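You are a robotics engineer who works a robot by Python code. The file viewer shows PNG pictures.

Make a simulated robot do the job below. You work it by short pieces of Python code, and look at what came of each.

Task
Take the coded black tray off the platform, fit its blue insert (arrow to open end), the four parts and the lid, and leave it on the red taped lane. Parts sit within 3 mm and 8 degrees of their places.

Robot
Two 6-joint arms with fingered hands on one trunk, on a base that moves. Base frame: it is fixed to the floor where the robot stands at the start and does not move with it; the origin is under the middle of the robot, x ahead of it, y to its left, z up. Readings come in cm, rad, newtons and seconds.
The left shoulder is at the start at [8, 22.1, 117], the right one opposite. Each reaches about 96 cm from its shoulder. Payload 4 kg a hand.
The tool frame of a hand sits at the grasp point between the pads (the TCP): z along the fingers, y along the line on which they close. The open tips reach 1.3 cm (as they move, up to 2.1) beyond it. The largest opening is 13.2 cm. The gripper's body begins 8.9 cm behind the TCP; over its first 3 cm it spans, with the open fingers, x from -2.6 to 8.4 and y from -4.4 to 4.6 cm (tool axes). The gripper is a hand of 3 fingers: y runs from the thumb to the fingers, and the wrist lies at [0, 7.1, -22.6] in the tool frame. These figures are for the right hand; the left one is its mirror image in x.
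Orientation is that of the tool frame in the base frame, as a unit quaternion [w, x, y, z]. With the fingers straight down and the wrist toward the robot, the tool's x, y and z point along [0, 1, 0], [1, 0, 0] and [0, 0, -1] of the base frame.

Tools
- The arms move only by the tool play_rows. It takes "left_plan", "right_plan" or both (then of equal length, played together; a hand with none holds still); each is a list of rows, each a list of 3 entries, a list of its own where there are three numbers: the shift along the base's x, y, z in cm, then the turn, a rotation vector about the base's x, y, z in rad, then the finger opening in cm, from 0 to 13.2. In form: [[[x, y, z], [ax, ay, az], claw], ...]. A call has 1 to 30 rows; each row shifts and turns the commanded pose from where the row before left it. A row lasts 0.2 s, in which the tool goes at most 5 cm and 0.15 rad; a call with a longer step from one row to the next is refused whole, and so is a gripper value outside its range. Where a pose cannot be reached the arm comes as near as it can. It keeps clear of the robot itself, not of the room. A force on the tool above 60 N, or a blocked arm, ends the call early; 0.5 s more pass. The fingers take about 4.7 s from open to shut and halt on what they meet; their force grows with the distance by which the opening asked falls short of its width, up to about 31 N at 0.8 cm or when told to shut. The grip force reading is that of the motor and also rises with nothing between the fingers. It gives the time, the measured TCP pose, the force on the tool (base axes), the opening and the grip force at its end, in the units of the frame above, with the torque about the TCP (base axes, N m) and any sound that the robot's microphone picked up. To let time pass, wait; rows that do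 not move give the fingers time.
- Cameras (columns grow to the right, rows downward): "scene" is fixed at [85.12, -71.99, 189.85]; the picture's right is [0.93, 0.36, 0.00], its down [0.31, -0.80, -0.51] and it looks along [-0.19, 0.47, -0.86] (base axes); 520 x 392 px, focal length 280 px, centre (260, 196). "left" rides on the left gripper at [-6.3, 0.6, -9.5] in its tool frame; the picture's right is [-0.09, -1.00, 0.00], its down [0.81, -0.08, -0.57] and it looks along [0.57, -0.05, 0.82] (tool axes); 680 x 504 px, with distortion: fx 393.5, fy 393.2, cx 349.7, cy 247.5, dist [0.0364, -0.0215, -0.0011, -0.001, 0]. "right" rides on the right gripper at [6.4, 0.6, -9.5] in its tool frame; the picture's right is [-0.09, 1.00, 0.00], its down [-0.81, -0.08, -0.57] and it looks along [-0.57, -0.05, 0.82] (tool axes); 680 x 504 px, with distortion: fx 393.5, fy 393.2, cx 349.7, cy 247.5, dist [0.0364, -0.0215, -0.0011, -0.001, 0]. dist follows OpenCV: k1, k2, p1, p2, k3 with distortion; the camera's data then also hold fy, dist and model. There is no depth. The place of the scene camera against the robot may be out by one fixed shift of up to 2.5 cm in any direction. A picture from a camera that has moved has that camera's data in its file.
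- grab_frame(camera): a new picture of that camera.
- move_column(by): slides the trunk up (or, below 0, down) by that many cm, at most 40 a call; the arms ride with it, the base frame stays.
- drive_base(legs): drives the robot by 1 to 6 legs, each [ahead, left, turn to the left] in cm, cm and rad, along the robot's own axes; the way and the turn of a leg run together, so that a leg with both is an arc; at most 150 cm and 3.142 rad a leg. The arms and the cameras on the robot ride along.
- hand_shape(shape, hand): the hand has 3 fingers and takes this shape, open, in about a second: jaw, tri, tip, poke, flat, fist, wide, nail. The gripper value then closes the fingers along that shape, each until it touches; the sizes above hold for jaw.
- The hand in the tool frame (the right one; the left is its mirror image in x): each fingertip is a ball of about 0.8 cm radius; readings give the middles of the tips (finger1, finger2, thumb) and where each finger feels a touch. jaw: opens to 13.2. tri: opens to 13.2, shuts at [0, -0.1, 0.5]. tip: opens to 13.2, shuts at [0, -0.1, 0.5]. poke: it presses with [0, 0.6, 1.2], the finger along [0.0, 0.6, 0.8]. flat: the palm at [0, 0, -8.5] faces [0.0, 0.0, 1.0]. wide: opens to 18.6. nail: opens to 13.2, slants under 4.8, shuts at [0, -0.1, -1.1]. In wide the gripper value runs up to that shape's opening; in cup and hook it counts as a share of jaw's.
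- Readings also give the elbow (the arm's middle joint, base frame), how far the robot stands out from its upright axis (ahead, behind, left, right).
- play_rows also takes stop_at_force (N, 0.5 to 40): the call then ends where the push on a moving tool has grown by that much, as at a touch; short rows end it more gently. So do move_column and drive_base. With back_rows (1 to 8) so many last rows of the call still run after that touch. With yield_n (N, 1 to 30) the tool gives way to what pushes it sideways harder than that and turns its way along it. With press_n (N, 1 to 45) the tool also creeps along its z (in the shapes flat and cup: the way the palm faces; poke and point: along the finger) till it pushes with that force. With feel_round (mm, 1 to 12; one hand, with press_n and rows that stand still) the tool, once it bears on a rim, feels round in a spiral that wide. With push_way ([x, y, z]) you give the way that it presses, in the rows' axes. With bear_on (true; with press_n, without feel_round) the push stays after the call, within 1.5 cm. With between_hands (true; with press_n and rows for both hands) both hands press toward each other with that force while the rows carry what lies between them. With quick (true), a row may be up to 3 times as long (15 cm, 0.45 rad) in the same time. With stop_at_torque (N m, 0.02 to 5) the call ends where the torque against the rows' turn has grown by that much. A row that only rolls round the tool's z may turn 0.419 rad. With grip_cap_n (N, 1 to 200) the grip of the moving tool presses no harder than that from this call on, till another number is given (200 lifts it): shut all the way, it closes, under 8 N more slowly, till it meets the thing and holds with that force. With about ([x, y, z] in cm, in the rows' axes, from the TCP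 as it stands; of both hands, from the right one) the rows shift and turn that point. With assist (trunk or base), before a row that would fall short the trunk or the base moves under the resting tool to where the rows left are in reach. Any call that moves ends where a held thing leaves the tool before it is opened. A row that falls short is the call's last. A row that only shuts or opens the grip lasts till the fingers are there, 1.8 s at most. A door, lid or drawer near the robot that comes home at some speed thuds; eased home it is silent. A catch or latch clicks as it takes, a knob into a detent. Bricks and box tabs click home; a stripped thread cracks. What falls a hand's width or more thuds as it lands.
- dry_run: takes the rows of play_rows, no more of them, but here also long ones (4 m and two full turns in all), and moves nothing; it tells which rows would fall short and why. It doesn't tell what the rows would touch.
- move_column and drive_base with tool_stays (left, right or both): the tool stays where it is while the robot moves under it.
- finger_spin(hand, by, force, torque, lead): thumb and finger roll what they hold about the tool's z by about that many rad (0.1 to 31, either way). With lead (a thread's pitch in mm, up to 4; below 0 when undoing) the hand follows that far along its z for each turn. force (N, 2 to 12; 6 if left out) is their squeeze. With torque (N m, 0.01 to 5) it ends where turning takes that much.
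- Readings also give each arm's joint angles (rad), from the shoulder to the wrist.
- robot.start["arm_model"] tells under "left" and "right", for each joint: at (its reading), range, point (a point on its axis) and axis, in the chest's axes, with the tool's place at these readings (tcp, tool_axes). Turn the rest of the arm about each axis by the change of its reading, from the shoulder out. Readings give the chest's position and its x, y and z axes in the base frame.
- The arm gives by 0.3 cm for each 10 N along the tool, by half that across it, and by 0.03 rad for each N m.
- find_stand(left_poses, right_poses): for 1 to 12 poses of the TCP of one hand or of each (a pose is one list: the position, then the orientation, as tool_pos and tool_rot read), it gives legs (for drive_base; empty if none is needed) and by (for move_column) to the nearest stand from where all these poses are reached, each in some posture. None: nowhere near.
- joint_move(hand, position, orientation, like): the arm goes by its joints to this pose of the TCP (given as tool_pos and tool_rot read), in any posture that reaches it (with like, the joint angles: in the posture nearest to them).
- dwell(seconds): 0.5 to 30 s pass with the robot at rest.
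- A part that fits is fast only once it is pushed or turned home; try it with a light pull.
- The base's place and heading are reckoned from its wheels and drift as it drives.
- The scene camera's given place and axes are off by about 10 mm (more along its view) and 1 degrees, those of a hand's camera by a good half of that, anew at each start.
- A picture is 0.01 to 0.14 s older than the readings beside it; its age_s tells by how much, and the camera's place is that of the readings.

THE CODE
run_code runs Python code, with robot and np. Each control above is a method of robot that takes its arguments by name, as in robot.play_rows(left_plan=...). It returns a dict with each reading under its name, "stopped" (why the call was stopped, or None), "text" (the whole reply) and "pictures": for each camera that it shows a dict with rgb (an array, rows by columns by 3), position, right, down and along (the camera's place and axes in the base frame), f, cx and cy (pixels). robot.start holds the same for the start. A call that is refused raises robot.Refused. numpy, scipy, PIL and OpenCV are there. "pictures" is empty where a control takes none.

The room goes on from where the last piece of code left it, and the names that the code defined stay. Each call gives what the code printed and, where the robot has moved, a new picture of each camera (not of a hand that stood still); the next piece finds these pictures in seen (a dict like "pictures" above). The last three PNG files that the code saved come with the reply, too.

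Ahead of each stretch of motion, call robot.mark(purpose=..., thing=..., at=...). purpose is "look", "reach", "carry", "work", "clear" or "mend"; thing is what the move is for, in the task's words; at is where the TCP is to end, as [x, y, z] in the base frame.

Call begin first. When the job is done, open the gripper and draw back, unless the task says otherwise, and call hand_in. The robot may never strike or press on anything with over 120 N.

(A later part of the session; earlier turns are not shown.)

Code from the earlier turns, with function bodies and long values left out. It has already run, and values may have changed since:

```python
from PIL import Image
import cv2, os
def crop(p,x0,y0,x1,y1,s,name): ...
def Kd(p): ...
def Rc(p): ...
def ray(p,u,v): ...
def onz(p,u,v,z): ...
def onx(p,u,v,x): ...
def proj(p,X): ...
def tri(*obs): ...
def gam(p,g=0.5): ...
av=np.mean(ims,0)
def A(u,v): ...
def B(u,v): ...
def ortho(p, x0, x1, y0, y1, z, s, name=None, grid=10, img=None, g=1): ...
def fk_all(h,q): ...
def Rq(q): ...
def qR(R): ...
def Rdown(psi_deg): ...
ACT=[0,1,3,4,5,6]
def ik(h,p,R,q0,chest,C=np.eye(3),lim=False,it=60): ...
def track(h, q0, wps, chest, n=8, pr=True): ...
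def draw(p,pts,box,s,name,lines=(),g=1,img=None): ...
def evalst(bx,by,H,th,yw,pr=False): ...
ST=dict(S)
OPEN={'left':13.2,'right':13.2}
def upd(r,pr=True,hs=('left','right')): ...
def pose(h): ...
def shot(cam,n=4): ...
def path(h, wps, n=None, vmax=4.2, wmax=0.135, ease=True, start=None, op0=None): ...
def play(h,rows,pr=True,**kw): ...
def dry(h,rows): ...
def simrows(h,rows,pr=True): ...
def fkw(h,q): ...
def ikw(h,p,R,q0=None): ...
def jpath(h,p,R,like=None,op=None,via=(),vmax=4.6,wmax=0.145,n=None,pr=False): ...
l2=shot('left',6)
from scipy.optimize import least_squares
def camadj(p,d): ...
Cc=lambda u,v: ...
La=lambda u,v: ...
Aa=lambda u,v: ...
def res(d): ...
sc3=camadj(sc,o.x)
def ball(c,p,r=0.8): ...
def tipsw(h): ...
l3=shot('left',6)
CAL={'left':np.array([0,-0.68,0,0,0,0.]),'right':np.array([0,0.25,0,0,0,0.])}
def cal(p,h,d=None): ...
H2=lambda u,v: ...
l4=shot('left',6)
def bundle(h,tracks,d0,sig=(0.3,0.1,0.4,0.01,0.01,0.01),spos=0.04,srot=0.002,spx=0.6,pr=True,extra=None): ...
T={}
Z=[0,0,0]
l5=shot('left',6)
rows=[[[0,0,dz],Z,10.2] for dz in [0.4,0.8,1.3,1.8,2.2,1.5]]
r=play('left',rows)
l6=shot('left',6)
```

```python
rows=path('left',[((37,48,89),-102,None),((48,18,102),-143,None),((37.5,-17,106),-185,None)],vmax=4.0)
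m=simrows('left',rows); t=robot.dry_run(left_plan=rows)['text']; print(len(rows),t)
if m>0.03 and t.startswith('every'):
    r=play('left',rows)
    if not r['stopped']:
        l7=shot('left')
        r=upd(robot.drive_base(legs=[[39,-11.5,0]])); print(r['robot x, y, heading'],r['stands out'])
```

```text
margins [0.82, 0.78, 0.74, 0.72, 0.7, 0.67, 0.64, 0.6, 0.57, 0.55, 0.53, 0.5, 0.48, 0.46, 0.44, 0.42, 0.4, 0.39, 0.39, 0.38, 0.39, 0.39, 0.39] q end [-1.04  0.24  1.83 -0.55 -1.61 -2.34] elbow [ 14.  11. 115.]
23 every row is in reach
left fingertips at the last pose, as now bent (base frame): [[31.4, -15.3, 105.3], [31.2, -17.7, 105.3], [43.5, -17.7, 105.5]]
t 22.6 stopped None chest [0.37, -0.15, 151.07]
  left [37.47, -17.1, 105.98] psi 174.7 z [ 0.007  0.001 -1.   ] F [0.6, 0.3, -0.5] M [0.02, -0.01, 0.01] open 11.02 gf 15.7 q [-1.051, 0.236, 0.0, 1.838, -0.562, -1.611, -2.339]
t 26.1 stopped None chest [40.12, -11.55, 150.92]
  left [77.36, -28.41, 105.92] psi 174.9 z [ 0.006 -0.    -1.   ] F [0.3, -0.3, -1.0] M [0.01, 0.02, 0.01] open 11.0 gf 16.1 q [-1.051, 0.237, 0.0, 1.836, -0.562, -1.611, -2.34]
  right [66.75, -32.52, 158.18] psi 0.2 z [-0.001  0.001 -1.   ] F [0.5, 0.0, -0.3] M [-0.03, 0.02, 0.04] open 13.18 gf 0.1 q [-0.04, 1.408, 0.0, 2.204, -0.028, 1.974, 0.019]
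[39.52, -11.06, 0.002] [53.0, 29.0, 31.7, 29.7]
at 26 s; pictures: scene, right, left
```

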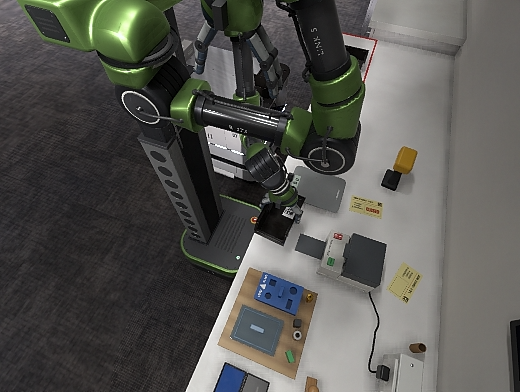

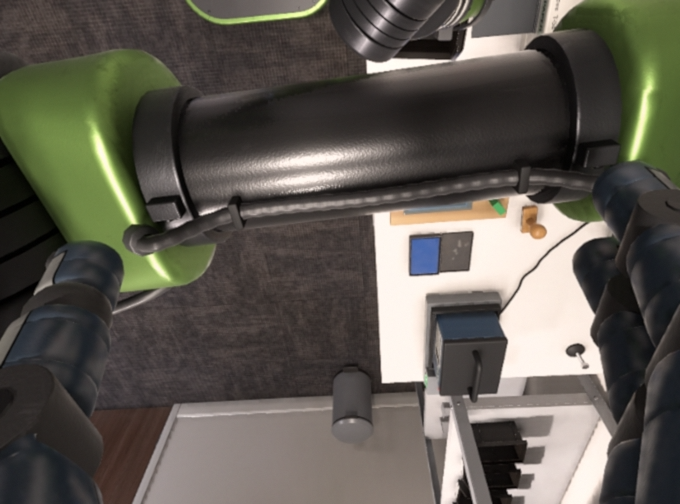

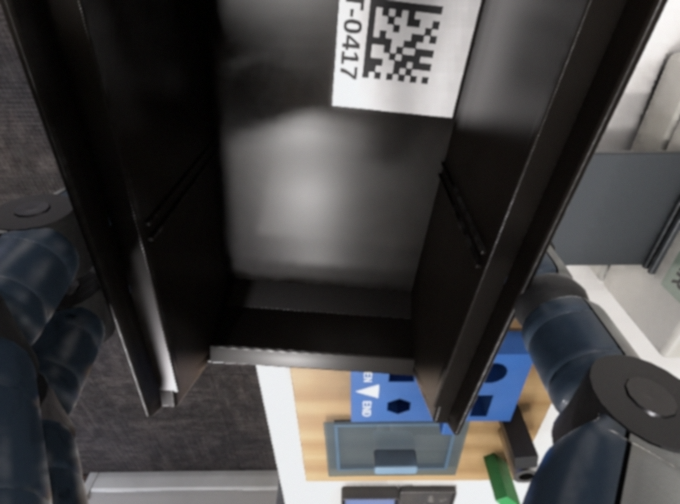

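```python
l8=shot('left',6); r8=shot('right',6); s8=shot('scene',6); L8=cal(l8,'left'); R8=cal(r8,'right')
draw(sc3,tipsw('left'),(225,170,345,310),8,'a.png',img=s8['rgb'],g=0.7)
crop(l8,240,320,560,504,4,'b.png')
print('board corner',tri((L8,306,480),(R8,391,224),(sc3,217.2,344.2)), tri((L8,306,480),(R8,391,224)))
for z in [90,91,92]:
    print(z,'edge',onz(L8,255,367,z),onz(L8,282,503,z),onz(R8,366,62,z),onz(R8,373,215,z),'tongue',onz(R8,472,37,z))
```

```text
board corner (array([ 72.376, -72.248,  92.806]), [5.452017024412427, 2.5217617956528353, 1.542697335097901]) (array([ 72.479, -73.499,  91.847]), [2.463730461152637, 1.3443498060074695])
90 edge [ 68.629 -54.506  90.   ] [ 68.578 -84.402  90.   ] [ 68.893 -39.91   90.   ] [ 68.292 -71.786  90.   ] tongue [ 87.519 -37.72   90.   ]
91 edge [ 68.992 -53.228  91.   ] [ 68.942 -81.944  91.   ] [ 68.875 -39.732  91.   ] [ 68.282 -71.198  91.   ] tongue [ 87.261 -37.57   91.   ]
92 edge [ 69.354 -51.95   92.   ] [ 69.307 -79.487  92.   ] [ 68.856 -39.553  92.   ] [ 68.271 -70.61   92.   ] tongue [ 87.003 -37.42   92.   ]
at 26 s; pictures: a.png, b.png
```

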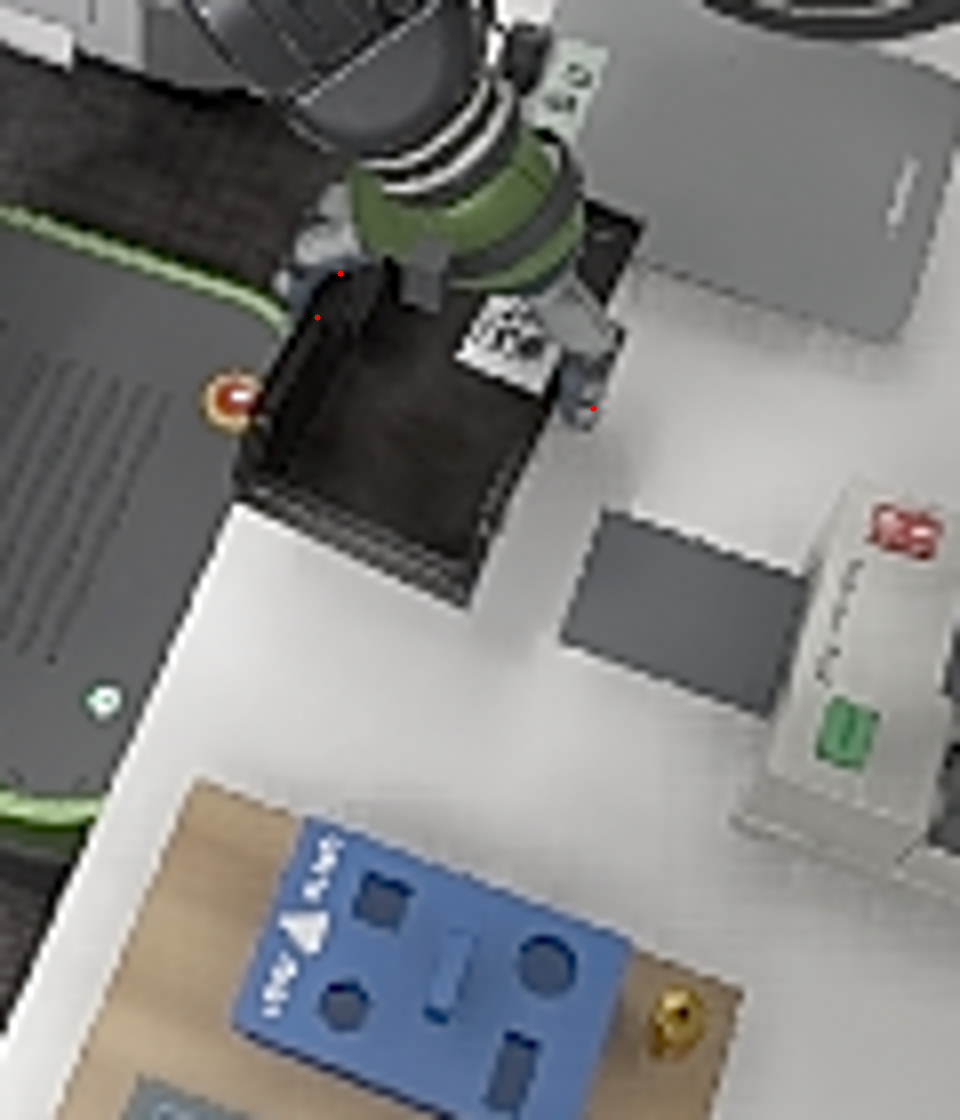

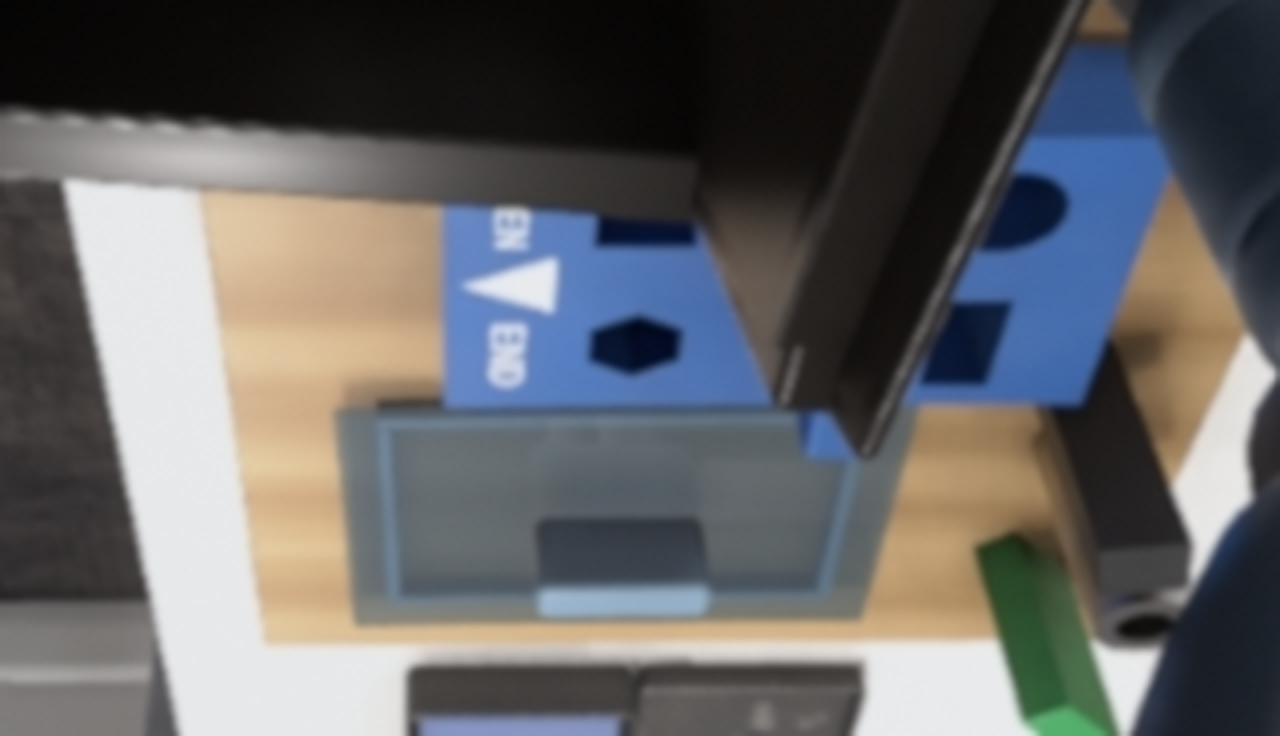

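```python
rows=path('left',[((77.1,-28.0,99.3),-185,None)],vmax=2.5)
r=play('left',rows)
l9=shot('left',4)
r=play('left',[[[0,0,-0.25],Z,10.2]]*14,stop_at_force=2.5); print(r['text'])
```

```text
t 27.5 stopped None chest [40.09, -11.43, 150.93]
  left [76.91, -27.87, 99.27] psi 174.8 z [ 0.  0. -1.] F [0.3, 0.0, -0.4] M [-0.05, -0.01, 0.0] open 11.0 gf 16.2 q [-1.047, 0.173, 0.0, 1.723, -0.559, -1.459, -2.246]
t 29.7 stopped stopped in row 9 (left hand): the force on the tool changed by as much as was asked; the commanded pose now lies on the row's line, as far along as the tool got chest [40.09, -11.42, 150.92]
  left [77.1, -27.86, 97.72] psi 174.9 z [-0.004 -0.001 -1.   ] F [0.0, -0.3, 0.0] M [-0.02, 0.02, -0.02] open 10.99 gf 16.4 q [-1.045, 0.168, 0.0, 1.684, -0.557, -1.424, -2.225]
time_s: 29.7
left_tool_pos: [77.1, -27.86, 97.72]
left_tool_rot: [-0.002, -0.675, 0.738, 0.001]
left_force: [0.0, -0.3, 0.0]
left_moment: [-0.02, 0.02, -0.02]
left_opening: 10.99
left_grasp_force: 16.4
left_shape: jaw
left_fingertips: [[-1.25, 6.11, 0.61], [1.19, 6.17, 0.56], [0.02, -6.1, 0.5]]
left_touch: [[-1.11, 5.8, -0.41], [1.18, 5.78, -0.38], [-0.06, -5.44, -1.49]]
left_joint angles: [-1.045, 0.168, 0.0, 1.684, -0.557, -1.424, -2.225]
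left_elbow: [52.56, 2.13, 114.64]
right_tool_pos: [66.44, -32.45, 158.22]
right_tool_rot: [0.0, 0.706, 0.708, 0.0]
right_force: [-0.3, 0.0, 0.2]
right_moment: [-0.01, 0.03, -0.01]
right_opening: 13.18
right_grasp_force: 0.1
right_shape: jaw
right_fingertips: [[1.16, 7.38, 0.51], [-1.12, 7.42, 0.5], [0.04, -7.43, 0.38]]
right_joint angles: [-0.04, 1.408, 0.0, 2.204, -0.028, 1.974, 0.019]
right_elbow: [85.55, -31.69, 148.96]
left joints allow a turn about the tool's z of: [0.698, -1.047]
trunk travel left (down, up): [-76.2, 7.8]
robot x, y, heading: [39.52, -11.06, 0.002]
stands out: [52.9, 29.0, 31.8, 29.7]
chest position: [40.09, -11.42, 150.92]
chest axes: [[1.0, 0.0014, -0.0024], [-0.0014, 1.0, 0.0008], [0.0024, -0.0008, 1.0]]
stopped in row 9 (left hand): the force on the tool changed by as much as was asked; the commanded pose now lies on the row's line, as far along as the tool got
at 30 s; pictures: scene, left
```

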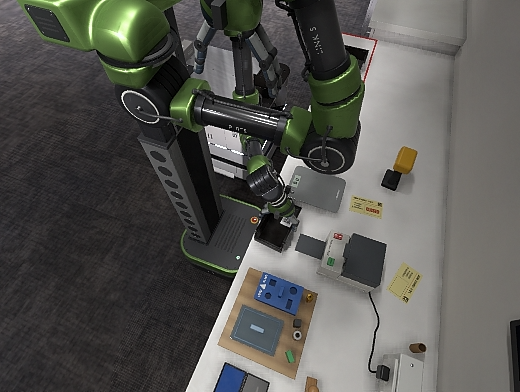

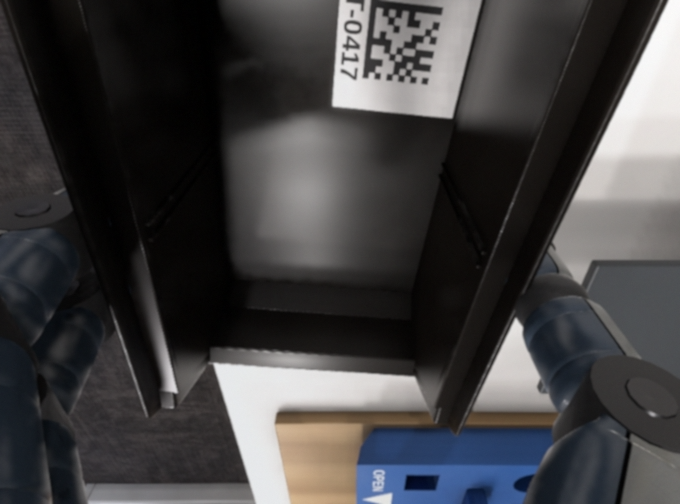

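```python
l10=shot('left',6); TRAYGRIP=pose('left'); L10=cal(l10,'left'); L9=cal(l9,'left')
crop(l10,260,400,580,504,4,'a.png')
qa=[0.5,0.0,0,2.0,-2.7,1.5,-0.6]
for tgt,ps in [((85,-55,110),-170),((85,-55,110),-175),((85,-51,99),-180),((85,-51,108),-180)]:
    q,e,mar,el=ikw('right',tgt,ps,qa); print(tgt,ps,q[ACT],mar)
rr=jpath('right',(85,-55,110),-172,like=qa,op=5,pr=True); print(len(rr))
print(ikw('left',(77,-5,111),-185))
```

```text
(85, -55, 110) -170 [ 0.645  0.132  2.112 -2.649  1.705 -0.615] 0.21302441976160535
(85, -55, 110) -175 [ 0.634  0.122  2.125 -2.703  1.673 -0.544] 0.15953037414807714
(85, -51, 99) -180 [ 0.527 -0.062  1.988 -2.802  1.313 -0.509] 0.059887967615941395
(85, -51, 108) -180 [ 0.527  0.03   2.169 -2.814  1.571 -0.419] 0.04806879716930279
[[ 66.4 -32.4 158.2   0.   -0.   -1. ]
 [ 66.5 -31.9 157.9  -0.    0.   -1. ]
 [ 66.7 -30.9 157.4  -0.1   0.1  -1. ]
 [ 67.3 -29.4 156.8  -0.1   0.1  -1. ]
 [ 68.2 -27.9 156.2  -0.2   0.2  -1. ]
 [ 69.4 -26.6 155.6  -0.2   0.3  -0.9]
 [ 71.  -25.4 154.9  -0.2   0.4  -0.9]
 [ 72.8 -24.5 154.2  -0.2   0.4  -0.9]
 [ 74.9 -23.8 153.3  -0.2   0.5  -0.9]
 [ 77.1 -23.5 152.3  -0.1   0.5  -0.8]
 [ 79.5 -23.5 151.   -0.1   0.6  -0.8]
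 [ 82.  -23.8 149.6  -0.    0.6  -0.8]
 [ 84.5 -24.6 147.9   0.    0.6  -0.8]
 [ 87.  -25.7 145.9   0.1   0.6  -0.8]
 [ 89.2 -27.2 143.6   0.1   0.6  -0.8]
 [ 91.2 -29.1 141.1   0.2   0.6  -0.8]
 [ 92.8 -31.3 138.3   0.2   0.5  -0.8]
 [ 94.1 -33.8 135.3   0.2   0.5  -0.8]
 [ 94.8 -36.6 132.1   0.3   0.4  -0.9]
 [ 95.  -39.5 128.7   0.3   0.4  -0.9]
 [ 94.6 -42.3 125.4   0.3   0.3  -0.9]
 [ 93.7 -45.2 122.    0.2   0.2  -0.9]
 [ 92.3 -47.9 118.8   0.2   0.2  -1. ]
 [ 90.3 -50.4 115.8   0.1   0.1  -1. ]
 [ 87.9 -52.8 112.8   0.1   0.1  -1. ]
 [ 86.  -54.3 110.9   0.    0.   -1. ]
 [ 85.  -55.  110.   -0.    0.   -1. ]]
26
(array([-0.596, -0.127,  0.   ,  2.438, -0.319, -1.673, -2.772]), np.float64(3.029431718177874e-05), np.float64(0.1271818518243082), array([ 46.937,  11.216, 113.288]))
at 30 s; pictures: a.png
```

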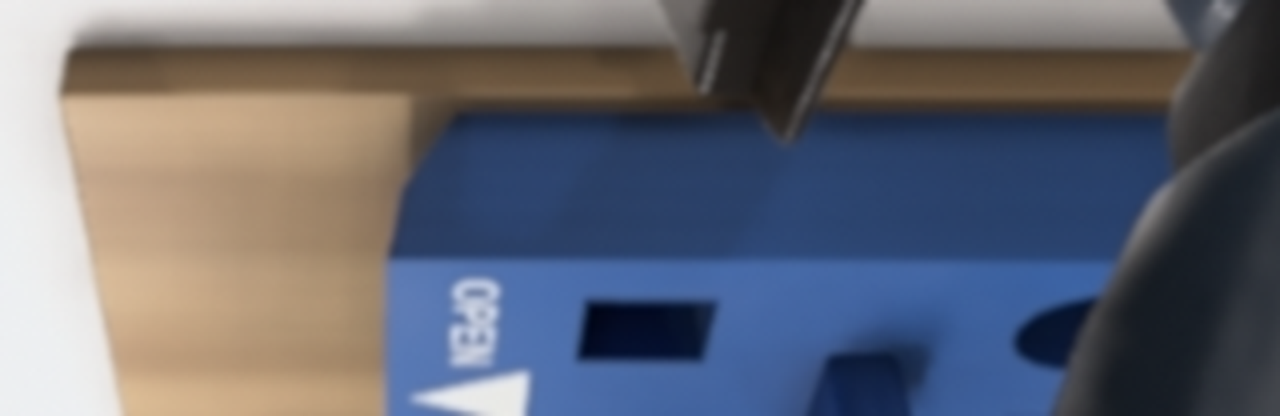

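```python
def both(lr,rr,**kw):
    n=max(len(lr),len(rr)); lr=lr+[[Z,Z,lr[-1][2]]]*(n-len(lr)); rr=rr+[[Z,Z,rr[-1][2]]]*(n-len(rr))
    t=robot.dry_run(left_plan=lr,right_plan=rr)['text']
    if not t.startswith('every'): print(t); return None
    r=robot.play_rows(left_plan=lr,right_plan=rr,**kw); OPEN['left']=lr[-1][2]; OPEN['right']=rr[-1][2]; return upd(r)
rr=jpath('right',(85,-55,111),-175,like=qa,op=9)
t=robot.dry_run(right_plan=rr)['text']; print(len(rr),t)
if t.startswith('every'):
    robot.mark(purpose='clear',thing='coded black tray',at=[77,-6,110])
    play('left',[[Z,Z,13.2],[[0,0,0.8],Z,13.2],[[0,0,1.6],Z,13.2],[[0,0,2.0],Z,13.2]])
    l11=shot('left',6)
    robot.mark(purpose='reach',thing='blue insert',at=[85,-51,99])
    lr=path('left',[((77,-21,107),-185,None),((77,-6,110),-185,None)])
    both(lr,jpath('right',(85,-55,111),-175,like=qa,op=9))
```

```text
26 every row is in reach
right fingertips at the last pose, as now bent (base frame): [[77.6, -56.7, 110.6], [77.4, -54.3, 110.6], [92.3, -54.3, 110.7]]
t 31.9 stopped None chest [40.07, -11.43, 150.93]
  left [76.98, -27.93, 102.06] psi 174.9 z [-0.002 -0.004 -1.   ] F [0.6, 0.3, 1.2] M [-0.03, 0.01, -0.01] open 13.17 gf 0.1 q [-1.045, 0.192, 0.0, 1.782, -0.552, -1.527, -2.288]
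t 38.4 stopped None chest [39.98, -11.39, 150.84]
  left [76.94, -6.12, 110.06] psi 174.9 z [ 0.006 -0.    -1.   ] F [-0.2, 0.0, 0.4] M [0.02, -0.01, -0.02] open 13.17 gf 0.0 q [-0.637, -0.133, 0.0, 2.414, -0.346, -1.648, -2.735]
  right [84.9, -55.01, 111.12] psi -175.2 z [-0.     0.008 -1.   ] F [-1.1, -0.2, 0.6] M [0.02, 0.0, 0.01] open 9.11 gf 0.1 q [0.641, 0.136, 0.0, 2.143, -2.693, 1.703, -0.525]
at 38 s; pictures: scene, right, left
```

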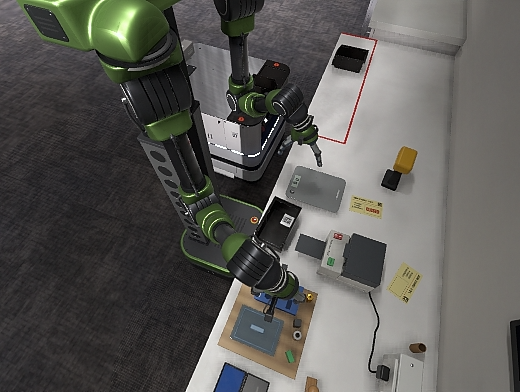

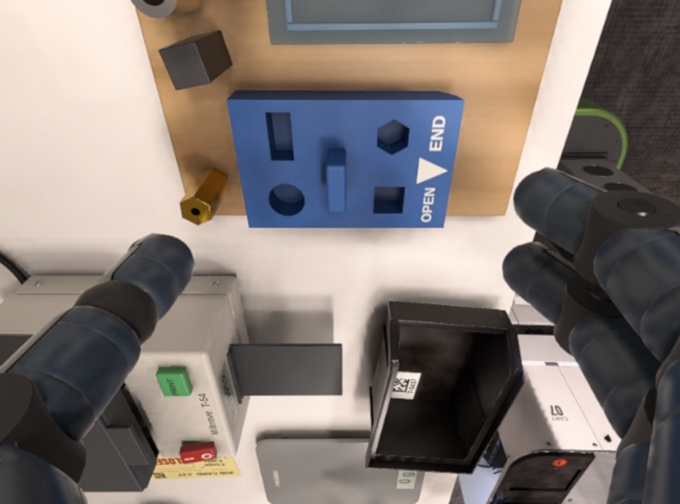

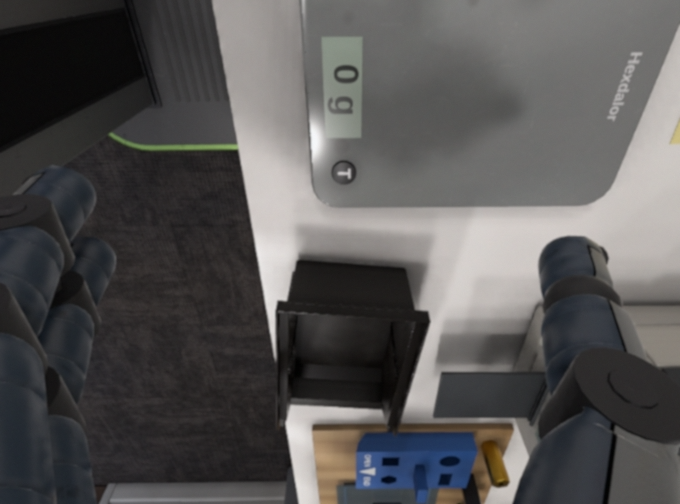

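```python
r12=shot('right',8); l12=shot('left',8); s12=shot('scene',6); tips12=tipsw('right'); print(ST['right_fingertips'])
def zoom(p,x0,y0,x1,y1,s,name,g=0.7,step=10,pts=(),lines=()):
    draw(p,pts,(x0,y0,x1,y1),s,name,lines=lines,g=g); im=np.array(Image.open(name)); o=im.copy()
    for x in range(-(-x0//step)*step,x1,step):
        c=int(round((x+.5-x0)*s-.5)); cv2.line(o,(c,0),(c,o.shape[0]),(0,255,255),1)
    for y in range(-(-y0//step)*step,y1,step):
        c=int(round((y+.5-y0)*s-.5)); cv2.line(o,(0,c),(o.shape[1],c),(0,255,255),1)
    o=cv2.addWeighted(im,0.85,o,0.15,0)
    for x in range(-(-x0//step)*step,x1,step): cv2.putText(o,str(x),(int((x+.5-x0)*s)+2,11),0,0.4,(255,0,255),1)
    for y in range(-(-y0//step)*step,y1,step): cv2.putText(o,str(y),(1,int((y+.5-y0)*s)-2),0,0.4,(255,0,255),1)
    Image.fromarray(o).save(name)
zoom(r12,220,80,470,240,6,'a.png')
zoom(l12,300,410,520,504,7,'b.png')
zoom(r12,350,290,540,490,6,'c.png',g=0.45)
```

```text
[[1.18, 5.35, 0.48], [-1.16, 5.28, 0.54], [-0.01, -5.4, 0.47]]
at 38 s; pictures: a.png, b.png, c.png
```

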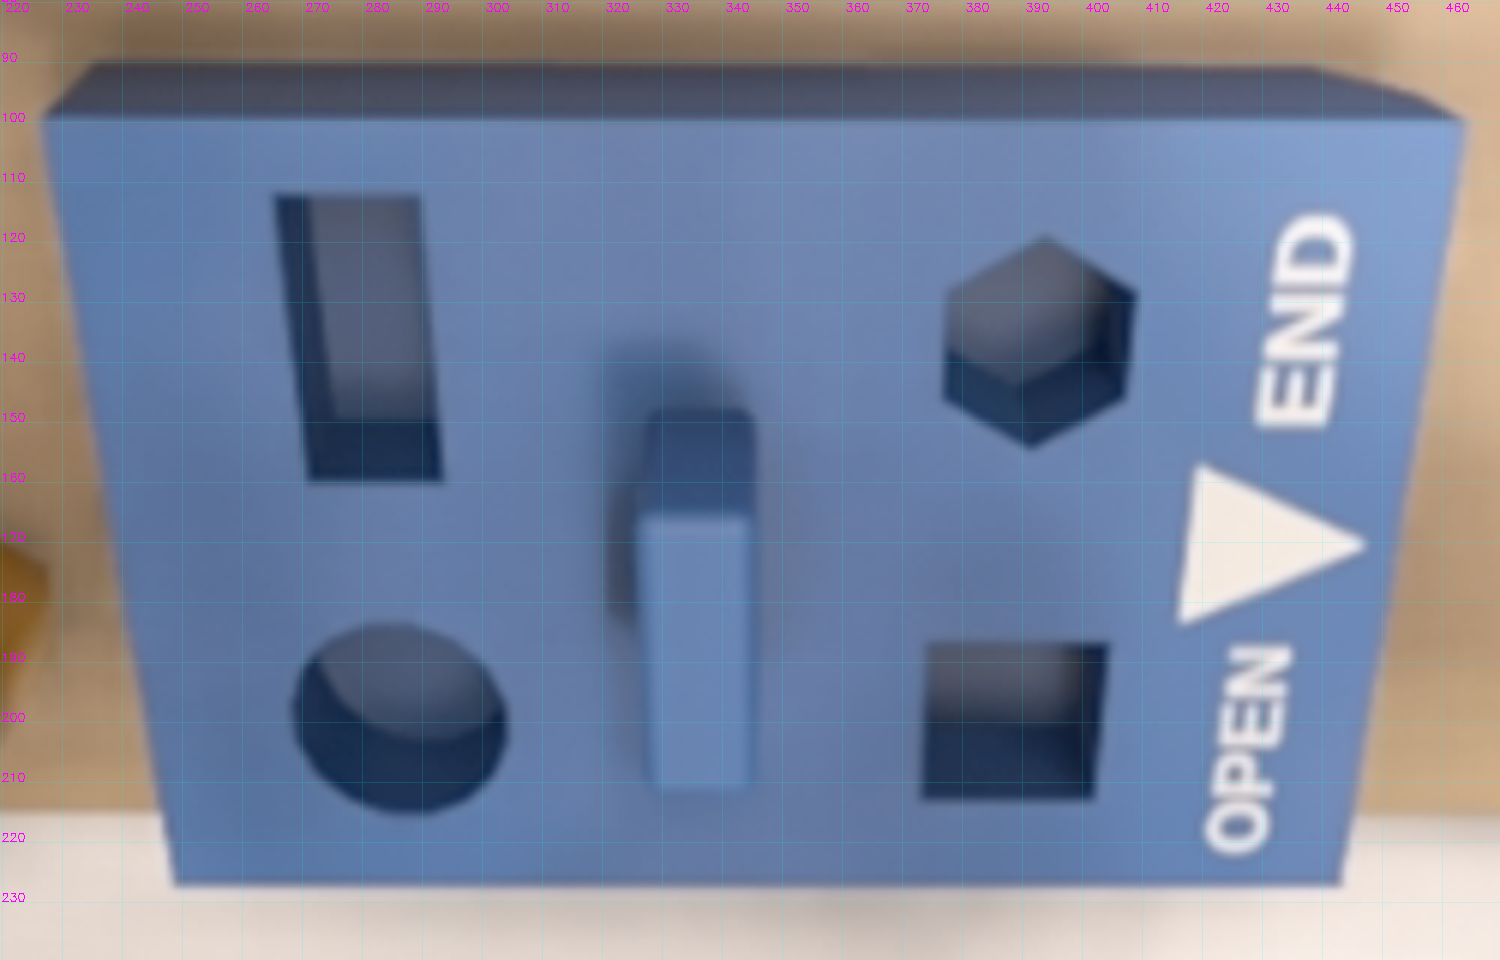

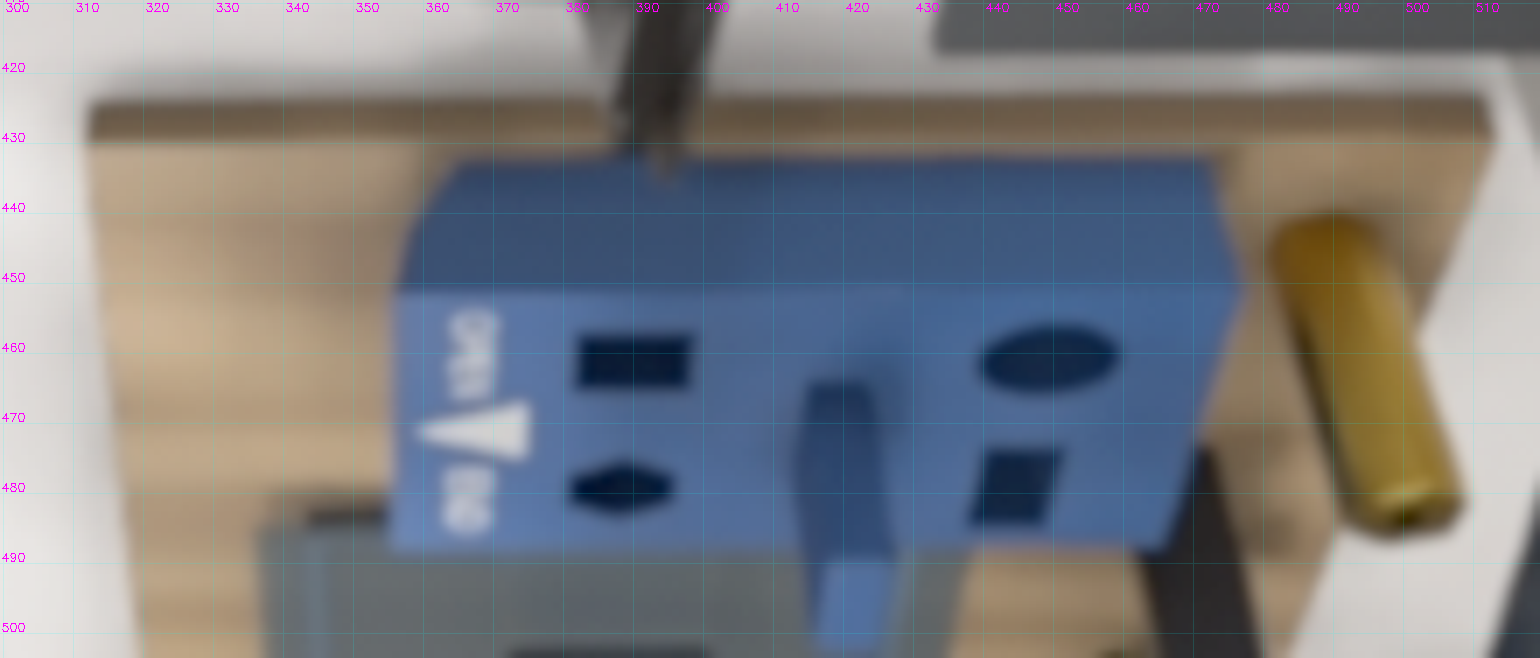

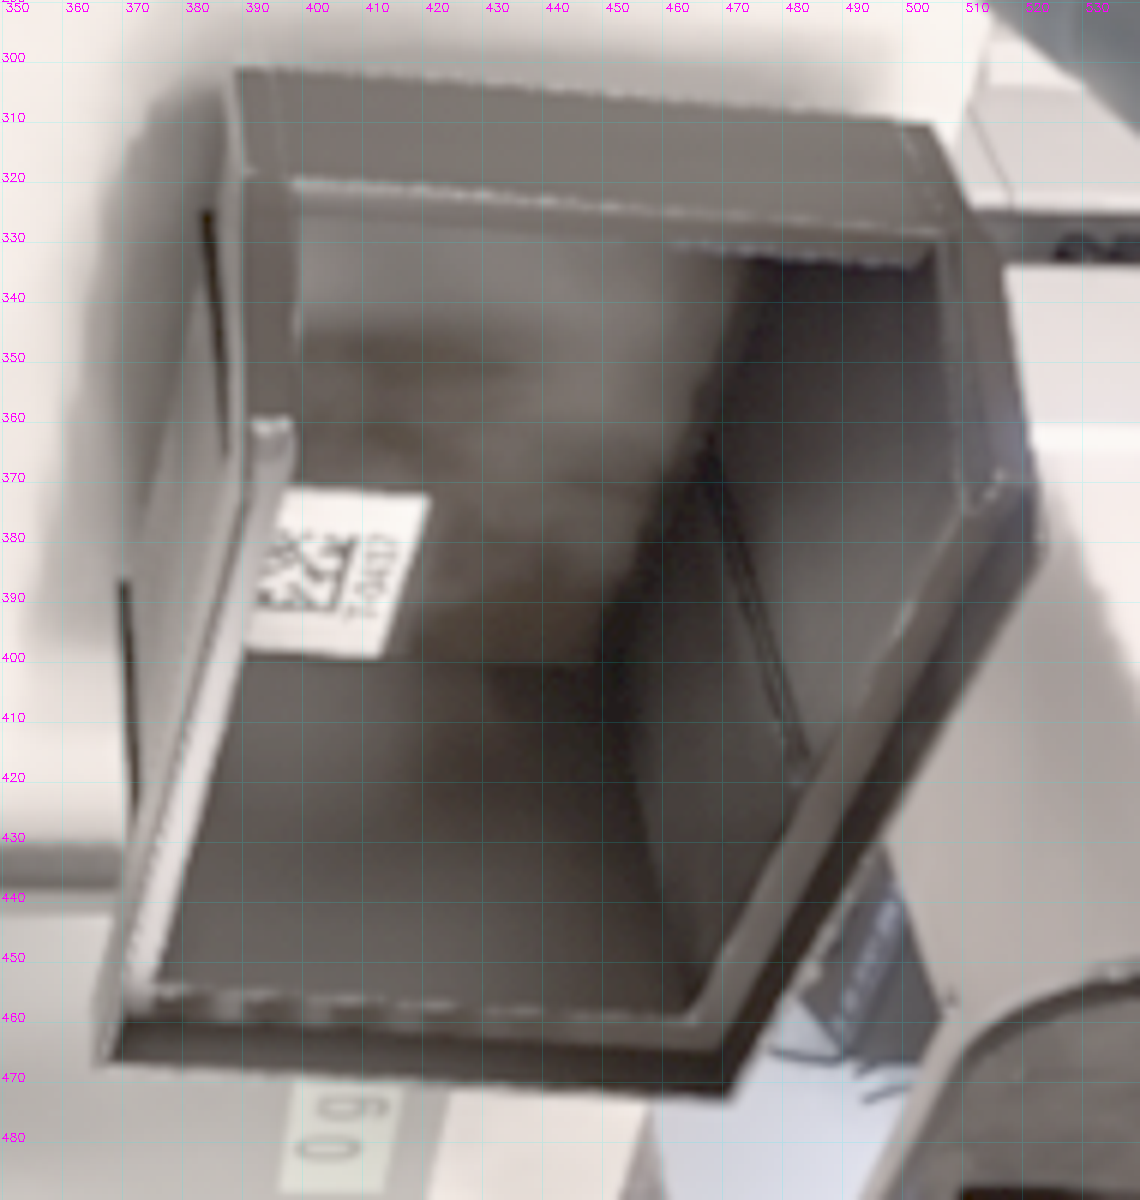

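```python
from scipy.ndimage import map_coordinates, gaussian_filter1d
def und(p,uv):
    K,d=Kd(p); return cv2.undistortPoints(np.array(uv,float).reshape(-1,1,2),K,d,P=K)[:,0]
def redist(p,uv):
    K,d=Kd(p); uv=np.array(uv,float).reshape(-1,2); c=np.c_[(uv[:,0]-K[0,2])/K[0,0],(uv[:,1]-K[1,2])/K[1,1],np.ones(len(uv))]
    return cv2.projectPoints(c,np.zeros(3),np.zeros(3),K,d)[0][:,0]
def edgepts(p,a,b,w=2.5,m=0.15,g=1,n=None):
    img=(p['rgb']/255.)**g*255; a,b=und(p,[a,b]); L=np.linalg.norm(b-a); t=(b-a)/L; nn=np.array([-t[1],t[0]]); s=np.arange(-w-1,w+1.01,0.25); out=[]
    for f in np.linspace(m,1-m,n or max(5,min(40,int(L/1.5)))):
        c=redist(p,a+f*(b-a))[0]; pr=0
        for k in (-0.7,0,0.7):
            q=c+k*t+s[:,None]*nn; pr=pr+np.array([map_coordinates(img[...,ch],[q[:,1],q[:,0]],order=1,mode='nearest') for ch in range(3)])
        gr=np.linalg.norm(gaussian_filter1d(pr,2.5,axis=1,order=1,mode='nearest'),axis=0); i=np.argmax(gr[4:-4])+4
        if i in(4,len(s)-5): continue
        dd=0.5*(gr[i-1]-gr[i+1])/(gr[i-1]-2*gr[i]+gr[i+1]-1e-9); out.append(c+(s[i]+0.25*dd)*nn)
    return np.array(out)
def fitline(p,a,b,**k):
    e=edgepts(p,a,b,**k)
    if len(e)<3: e=np.array([a,b],float)
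    vx,vy,x,y=cv2.fitLine(und(p,e).astype(np.float32),cv2.DIST_HUBER,0.3,0.001,0.001).ravel(); return np.array([vy,-vx,vx*y-vy*x],float)
def poly(p,pts,it=2,**k):
    pts=np.array(pts,float); n=len(pts)
    for _ in range(it):
        Ls=[fitline(p,pts[i],pts[(i+1)%n],**k) for i in range(n)]; c=np.array([np.cross(Ls[i-1],Ls[i]) for i in range(n)]); pts=redist(p,c[:,:2]/c[:,2:])
    return pts
# order for quads: (+x,-y),(-x,-y),(-x,+y),(+x,+y) as the insert lies on the board
F12=dict(out=poly(r12,[(226.3,99.3),(464.2,99.8),(443.1,227.2),(248.7,227.2)]),
 rect=poly(r12,[(265,112),(289.7,112),(293.7,160.3),(271,160.3)]),
 sq=poly(r12,[(374,186.6),(404.7,186.6),(402,213),(372.8,213)]),
 hex=poly(r12,[(393.7,118.7),(409.3,128.3),(407.2,146.3),(391.5,154.8),(376.6,146.3),(377.3,128)]),
 arrow=poly(r12,[(419,156.6),(448,170.3),(416,184)]))
G12=dict(out=poly(l12,[(466,488),(355,488.2),(356,451.3),(477.3,451)],w=1.5),
 rect=poly(l12,[(448.5,484.6),(437.6,484.6),(440.5,473.6),(451.7,473.6)],w=1.5),
 sq=poly(l12,[(398,465),(381.8,465),(382.3,457.2),(398.7,457)],w=1.5),
 arrow=poly(l12,[(375,475.6),(358,471.2),(375.4,466.6)],w=1.5))
R12=cal(r12,'right'); L12=cal(l12,'left')
for k in G12:
    for a,b in zip(F12[k],G12[k]): print(k,a,b,tri((R12,*a),(L12,*b)))
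print('handle top +y edge',tri((R12,336.5,211.3),(L12,422,489.3)))
for z in [94.6,95,95.4]:
    o=np.array([onz(R12,*uv,z) for uv in F12['out']]); print(z,o[:,:2].ravel(),np.linalg.norm(o-np.roll(o,-1,0),axis=1))
print('hex top',tri((R12,196,211),(L12,500.5,483.3)))
print('tray back',tri((R12,365.5,467),(L12,430,313)),tri((R12,472,473),(L12,277,302)))
zoom(l12,260,250,450,440,6,'a.png',g=0.45)
draw(R12,tips12,(0,120,680,504),2,'b.png',lines=[ball(t,R12) for t in tips12],g=0.6)
```

```text
out [225.968  98.921] [466.092 487.49 ] (array([ 92.531, -54.643,  95.282]), [5.6177462033635, 2.790828956854677])
out [464.352  99.283] [355.762 488.831] (array([ 78.126, -54.626,  95.641]), [7.966987969656179, 3.616483970595593])
out [443.148 227.411] [355.625 451.519] (array([ 78.09 , -45.455,  95.635]), [4.8263536778077745, 3.0262711575368497])
out [248.218 227.363] [476.949 450.576] (array([ 92.417, -45.438,  95.427]), [1.5445830179076567, 1.0439474547424648])
rect [264.804 111.863] [448.44  484.547] (array([ 90.192, -53.88 ,  95.306]), [4.447203014770585, 2.2409811995361397])
rect [289.733 111.905] [437.52  484.684] (array([ 88.705, -53.867,  95.333]), [5.631132787026015, 2.8168421463115463])
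rect [293.616 160.001] [440.481 473.688] (array([ 88.694, -50.75 ,  95.466]), [4.4808055689319755, 2.498669331877245])
rect [270.758 159.889] [451.905 473.421] (array([ 90.175, -50.758,  95.425]), [3.6560321605586448, 2.0544983460802655])
sq [373.791 186.334] [397.739 465.152] (array([ 83.269, -48.78 ,  95.47 ]), [4.265341505641114, 2.4600676481720516])
sq [404.643 186.511] [381.626 465.108] (array([ 81.22 , -48.764,  95.508]), [5.782308419909811, 3.298624415234719])
sq [401.815 212.999] [382.151 457.353] (array([ 81.229, -46.703,  95.629]), [4.70043220364511, 2.871055303152647])
sq [372.937 212.957] [398.679 457.294] (array([ 83.249, -46.703,  95.595]), [3.615281333603952, 2.233017753170909])
arrow [419.053 156.804] [374.674 474.609] (array([ 80.452, -50.969,  95.576]), [6.3889422776566285, 3.358882365327575])
arrow [448.097 170.38 ] [351.959 471.17 ] (array([ 78.007, -49.994,  95.556]), [0.5581772050340161, 0.2916760073885036])
arrow [415.833 183.806] [375.039 467.761] (array([ 80.459, -49.056,  95.678]), [5.419286595467007, 3.041737280331686])
handle top +y edge (array([ 85.765, -48.427,  98.286]), [3.8248784683438024, 2.1934604291491717])
94.6 [ 92.386 -54.533  77.358 -54.371  77.444 -44.79   92.555 -44.951] [15.028  9.582 15.112  9.584]
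95 [ 92.264 -54.639  77.47  -54.479  77.554 -45.047  92.43  -45.205] [14.795  9.433 14.877  9.435]
95.4 [ 92.143 -54.745  77.581 -54.588  77.664 -45.304  92.306 -45.46 ] [14.562  9.284 14.643  9.287]
hex top (array([ 94.975, -48.181,  97.711]), [2.4244221554951944, 1.4826269032250705])
tray back (array([ 83.202, -18.841, 100.114]), [1.0993985450896937, 1.685671795374752]) (array([ 72.454, -17.839, 100.214]), [3.1826324733270095, 4.746490349851683])
at 38 s; pictures: a.png, b.png
```

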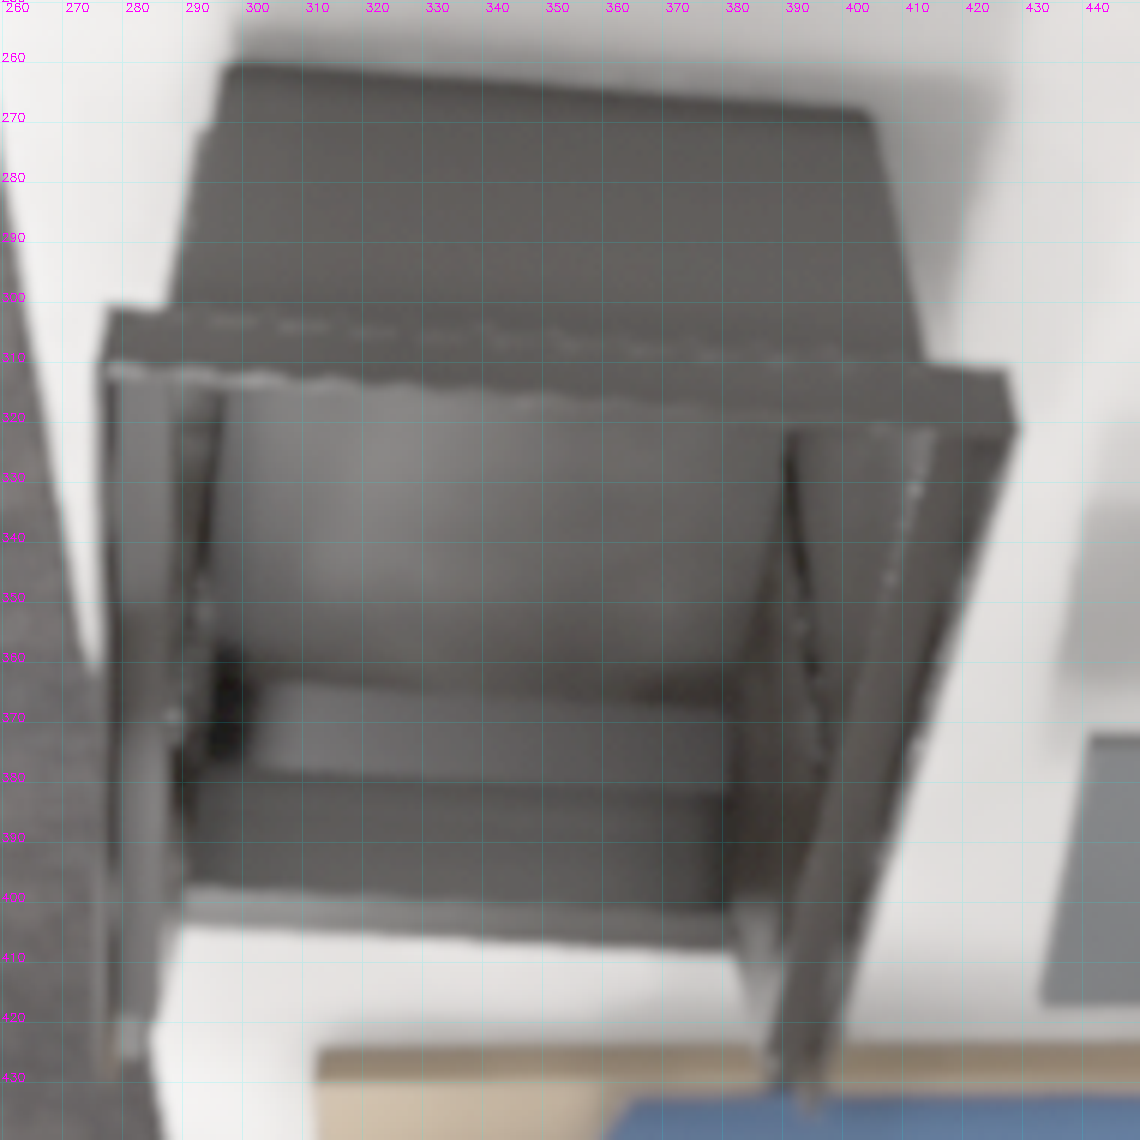

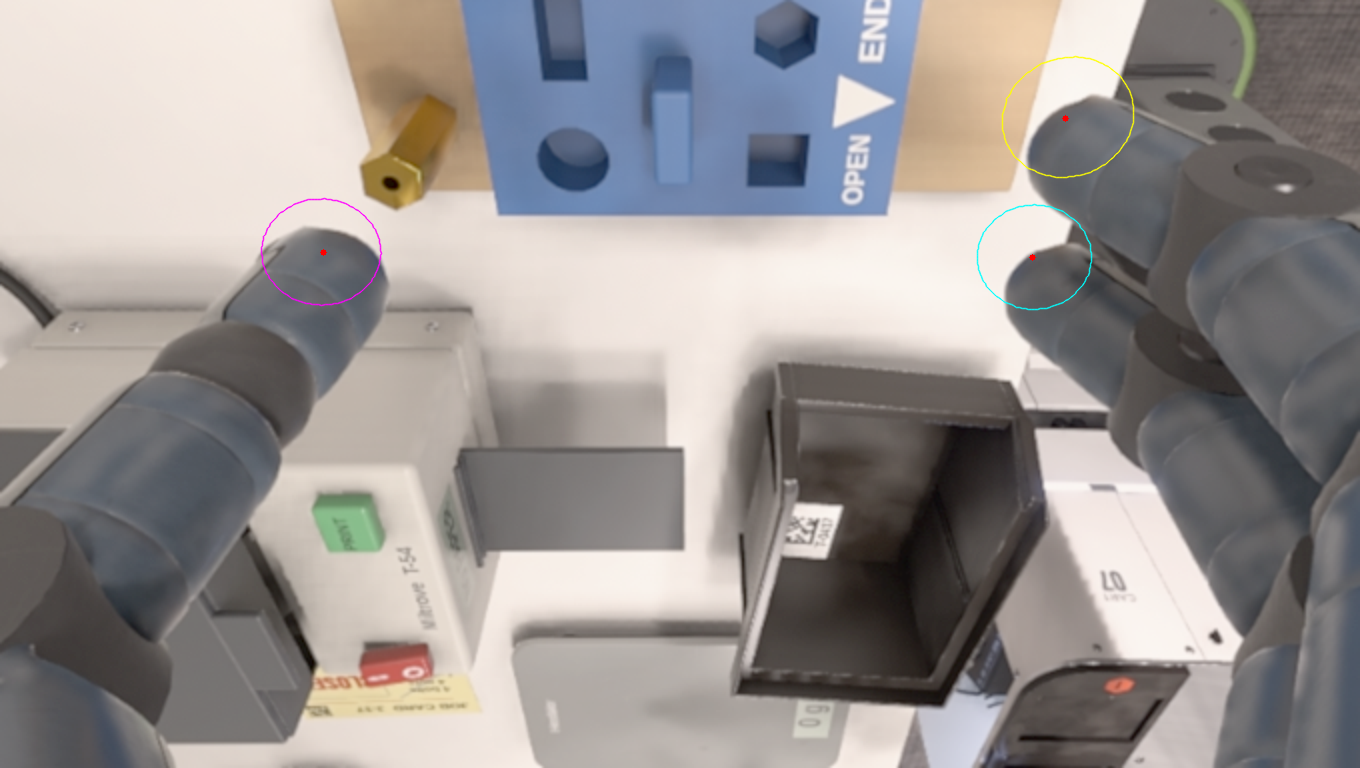

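```python
print('tray back',tri((R12,365,467.3),(L12,430,321.5)),tri((R12,472,473.3),(L12,276,310)))
print([onz(R12,*uv,98) for uv in [(326,165.5),(345,165.5),(345,211.3),(328,211.3)]])
rows=path('right',[((85.5,-50.3,101.3),-180.5,3.6)],n=9)
if simrows('right',rows)>0.02: play('right',rows)
r13=shot('right',8); tips13=tipsw('right'); print(ST['right_fingertips'])
CAL['right']=np.zeros(6)
draw(r13,tips13,(0,0,680,504),2,'a.png',lines=[ball(t,r13) for t in tips13],g=0.7)
```

```text
tray back (array([ 83.244, -19.376, 100.392]), [1.367861650879589, 2.0694943876225036]) (array([ 72.484, -18.277, 100.472]), [2.1265940788223996, 3.129190338963159])
[array([ 86.07 , -51.519,  98.   ]), array([ 84.917, -51.508,  98.   ]), array([ 84.972, -48.302,  98.   ]), array([ 86.087, -48.313,  98.   ])]
margins [0.16, 0.15, 0.13, 0.11, 0.09, 0.07, 0.05, 0.04, 0.03] q end [ 0.5  -0.04  2.04 -2.83  1.37 -0.45] elbow [ 50. -35. 113.]
t 40.8 stopped None chest [39.96, -11.36, 150.84]
  right [85.48, -50.2, 101.37] psi 179.9 z [-0.006 -0.003 -1.   ] F [-0.2, -0.4, -0.1] M [0.0, 0.0, 0.03] open 3.35 gf 0.0 q [0.497, -0.044, 0.0, 2.042, -2.829, 1.374, -0.459]
[[1.11, 2.5, 0.52], [-1.22, 2.51, 0.48], [0.02, -2.5, 0.38]]
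at 41 s; pictures: scene, right, a.png
```

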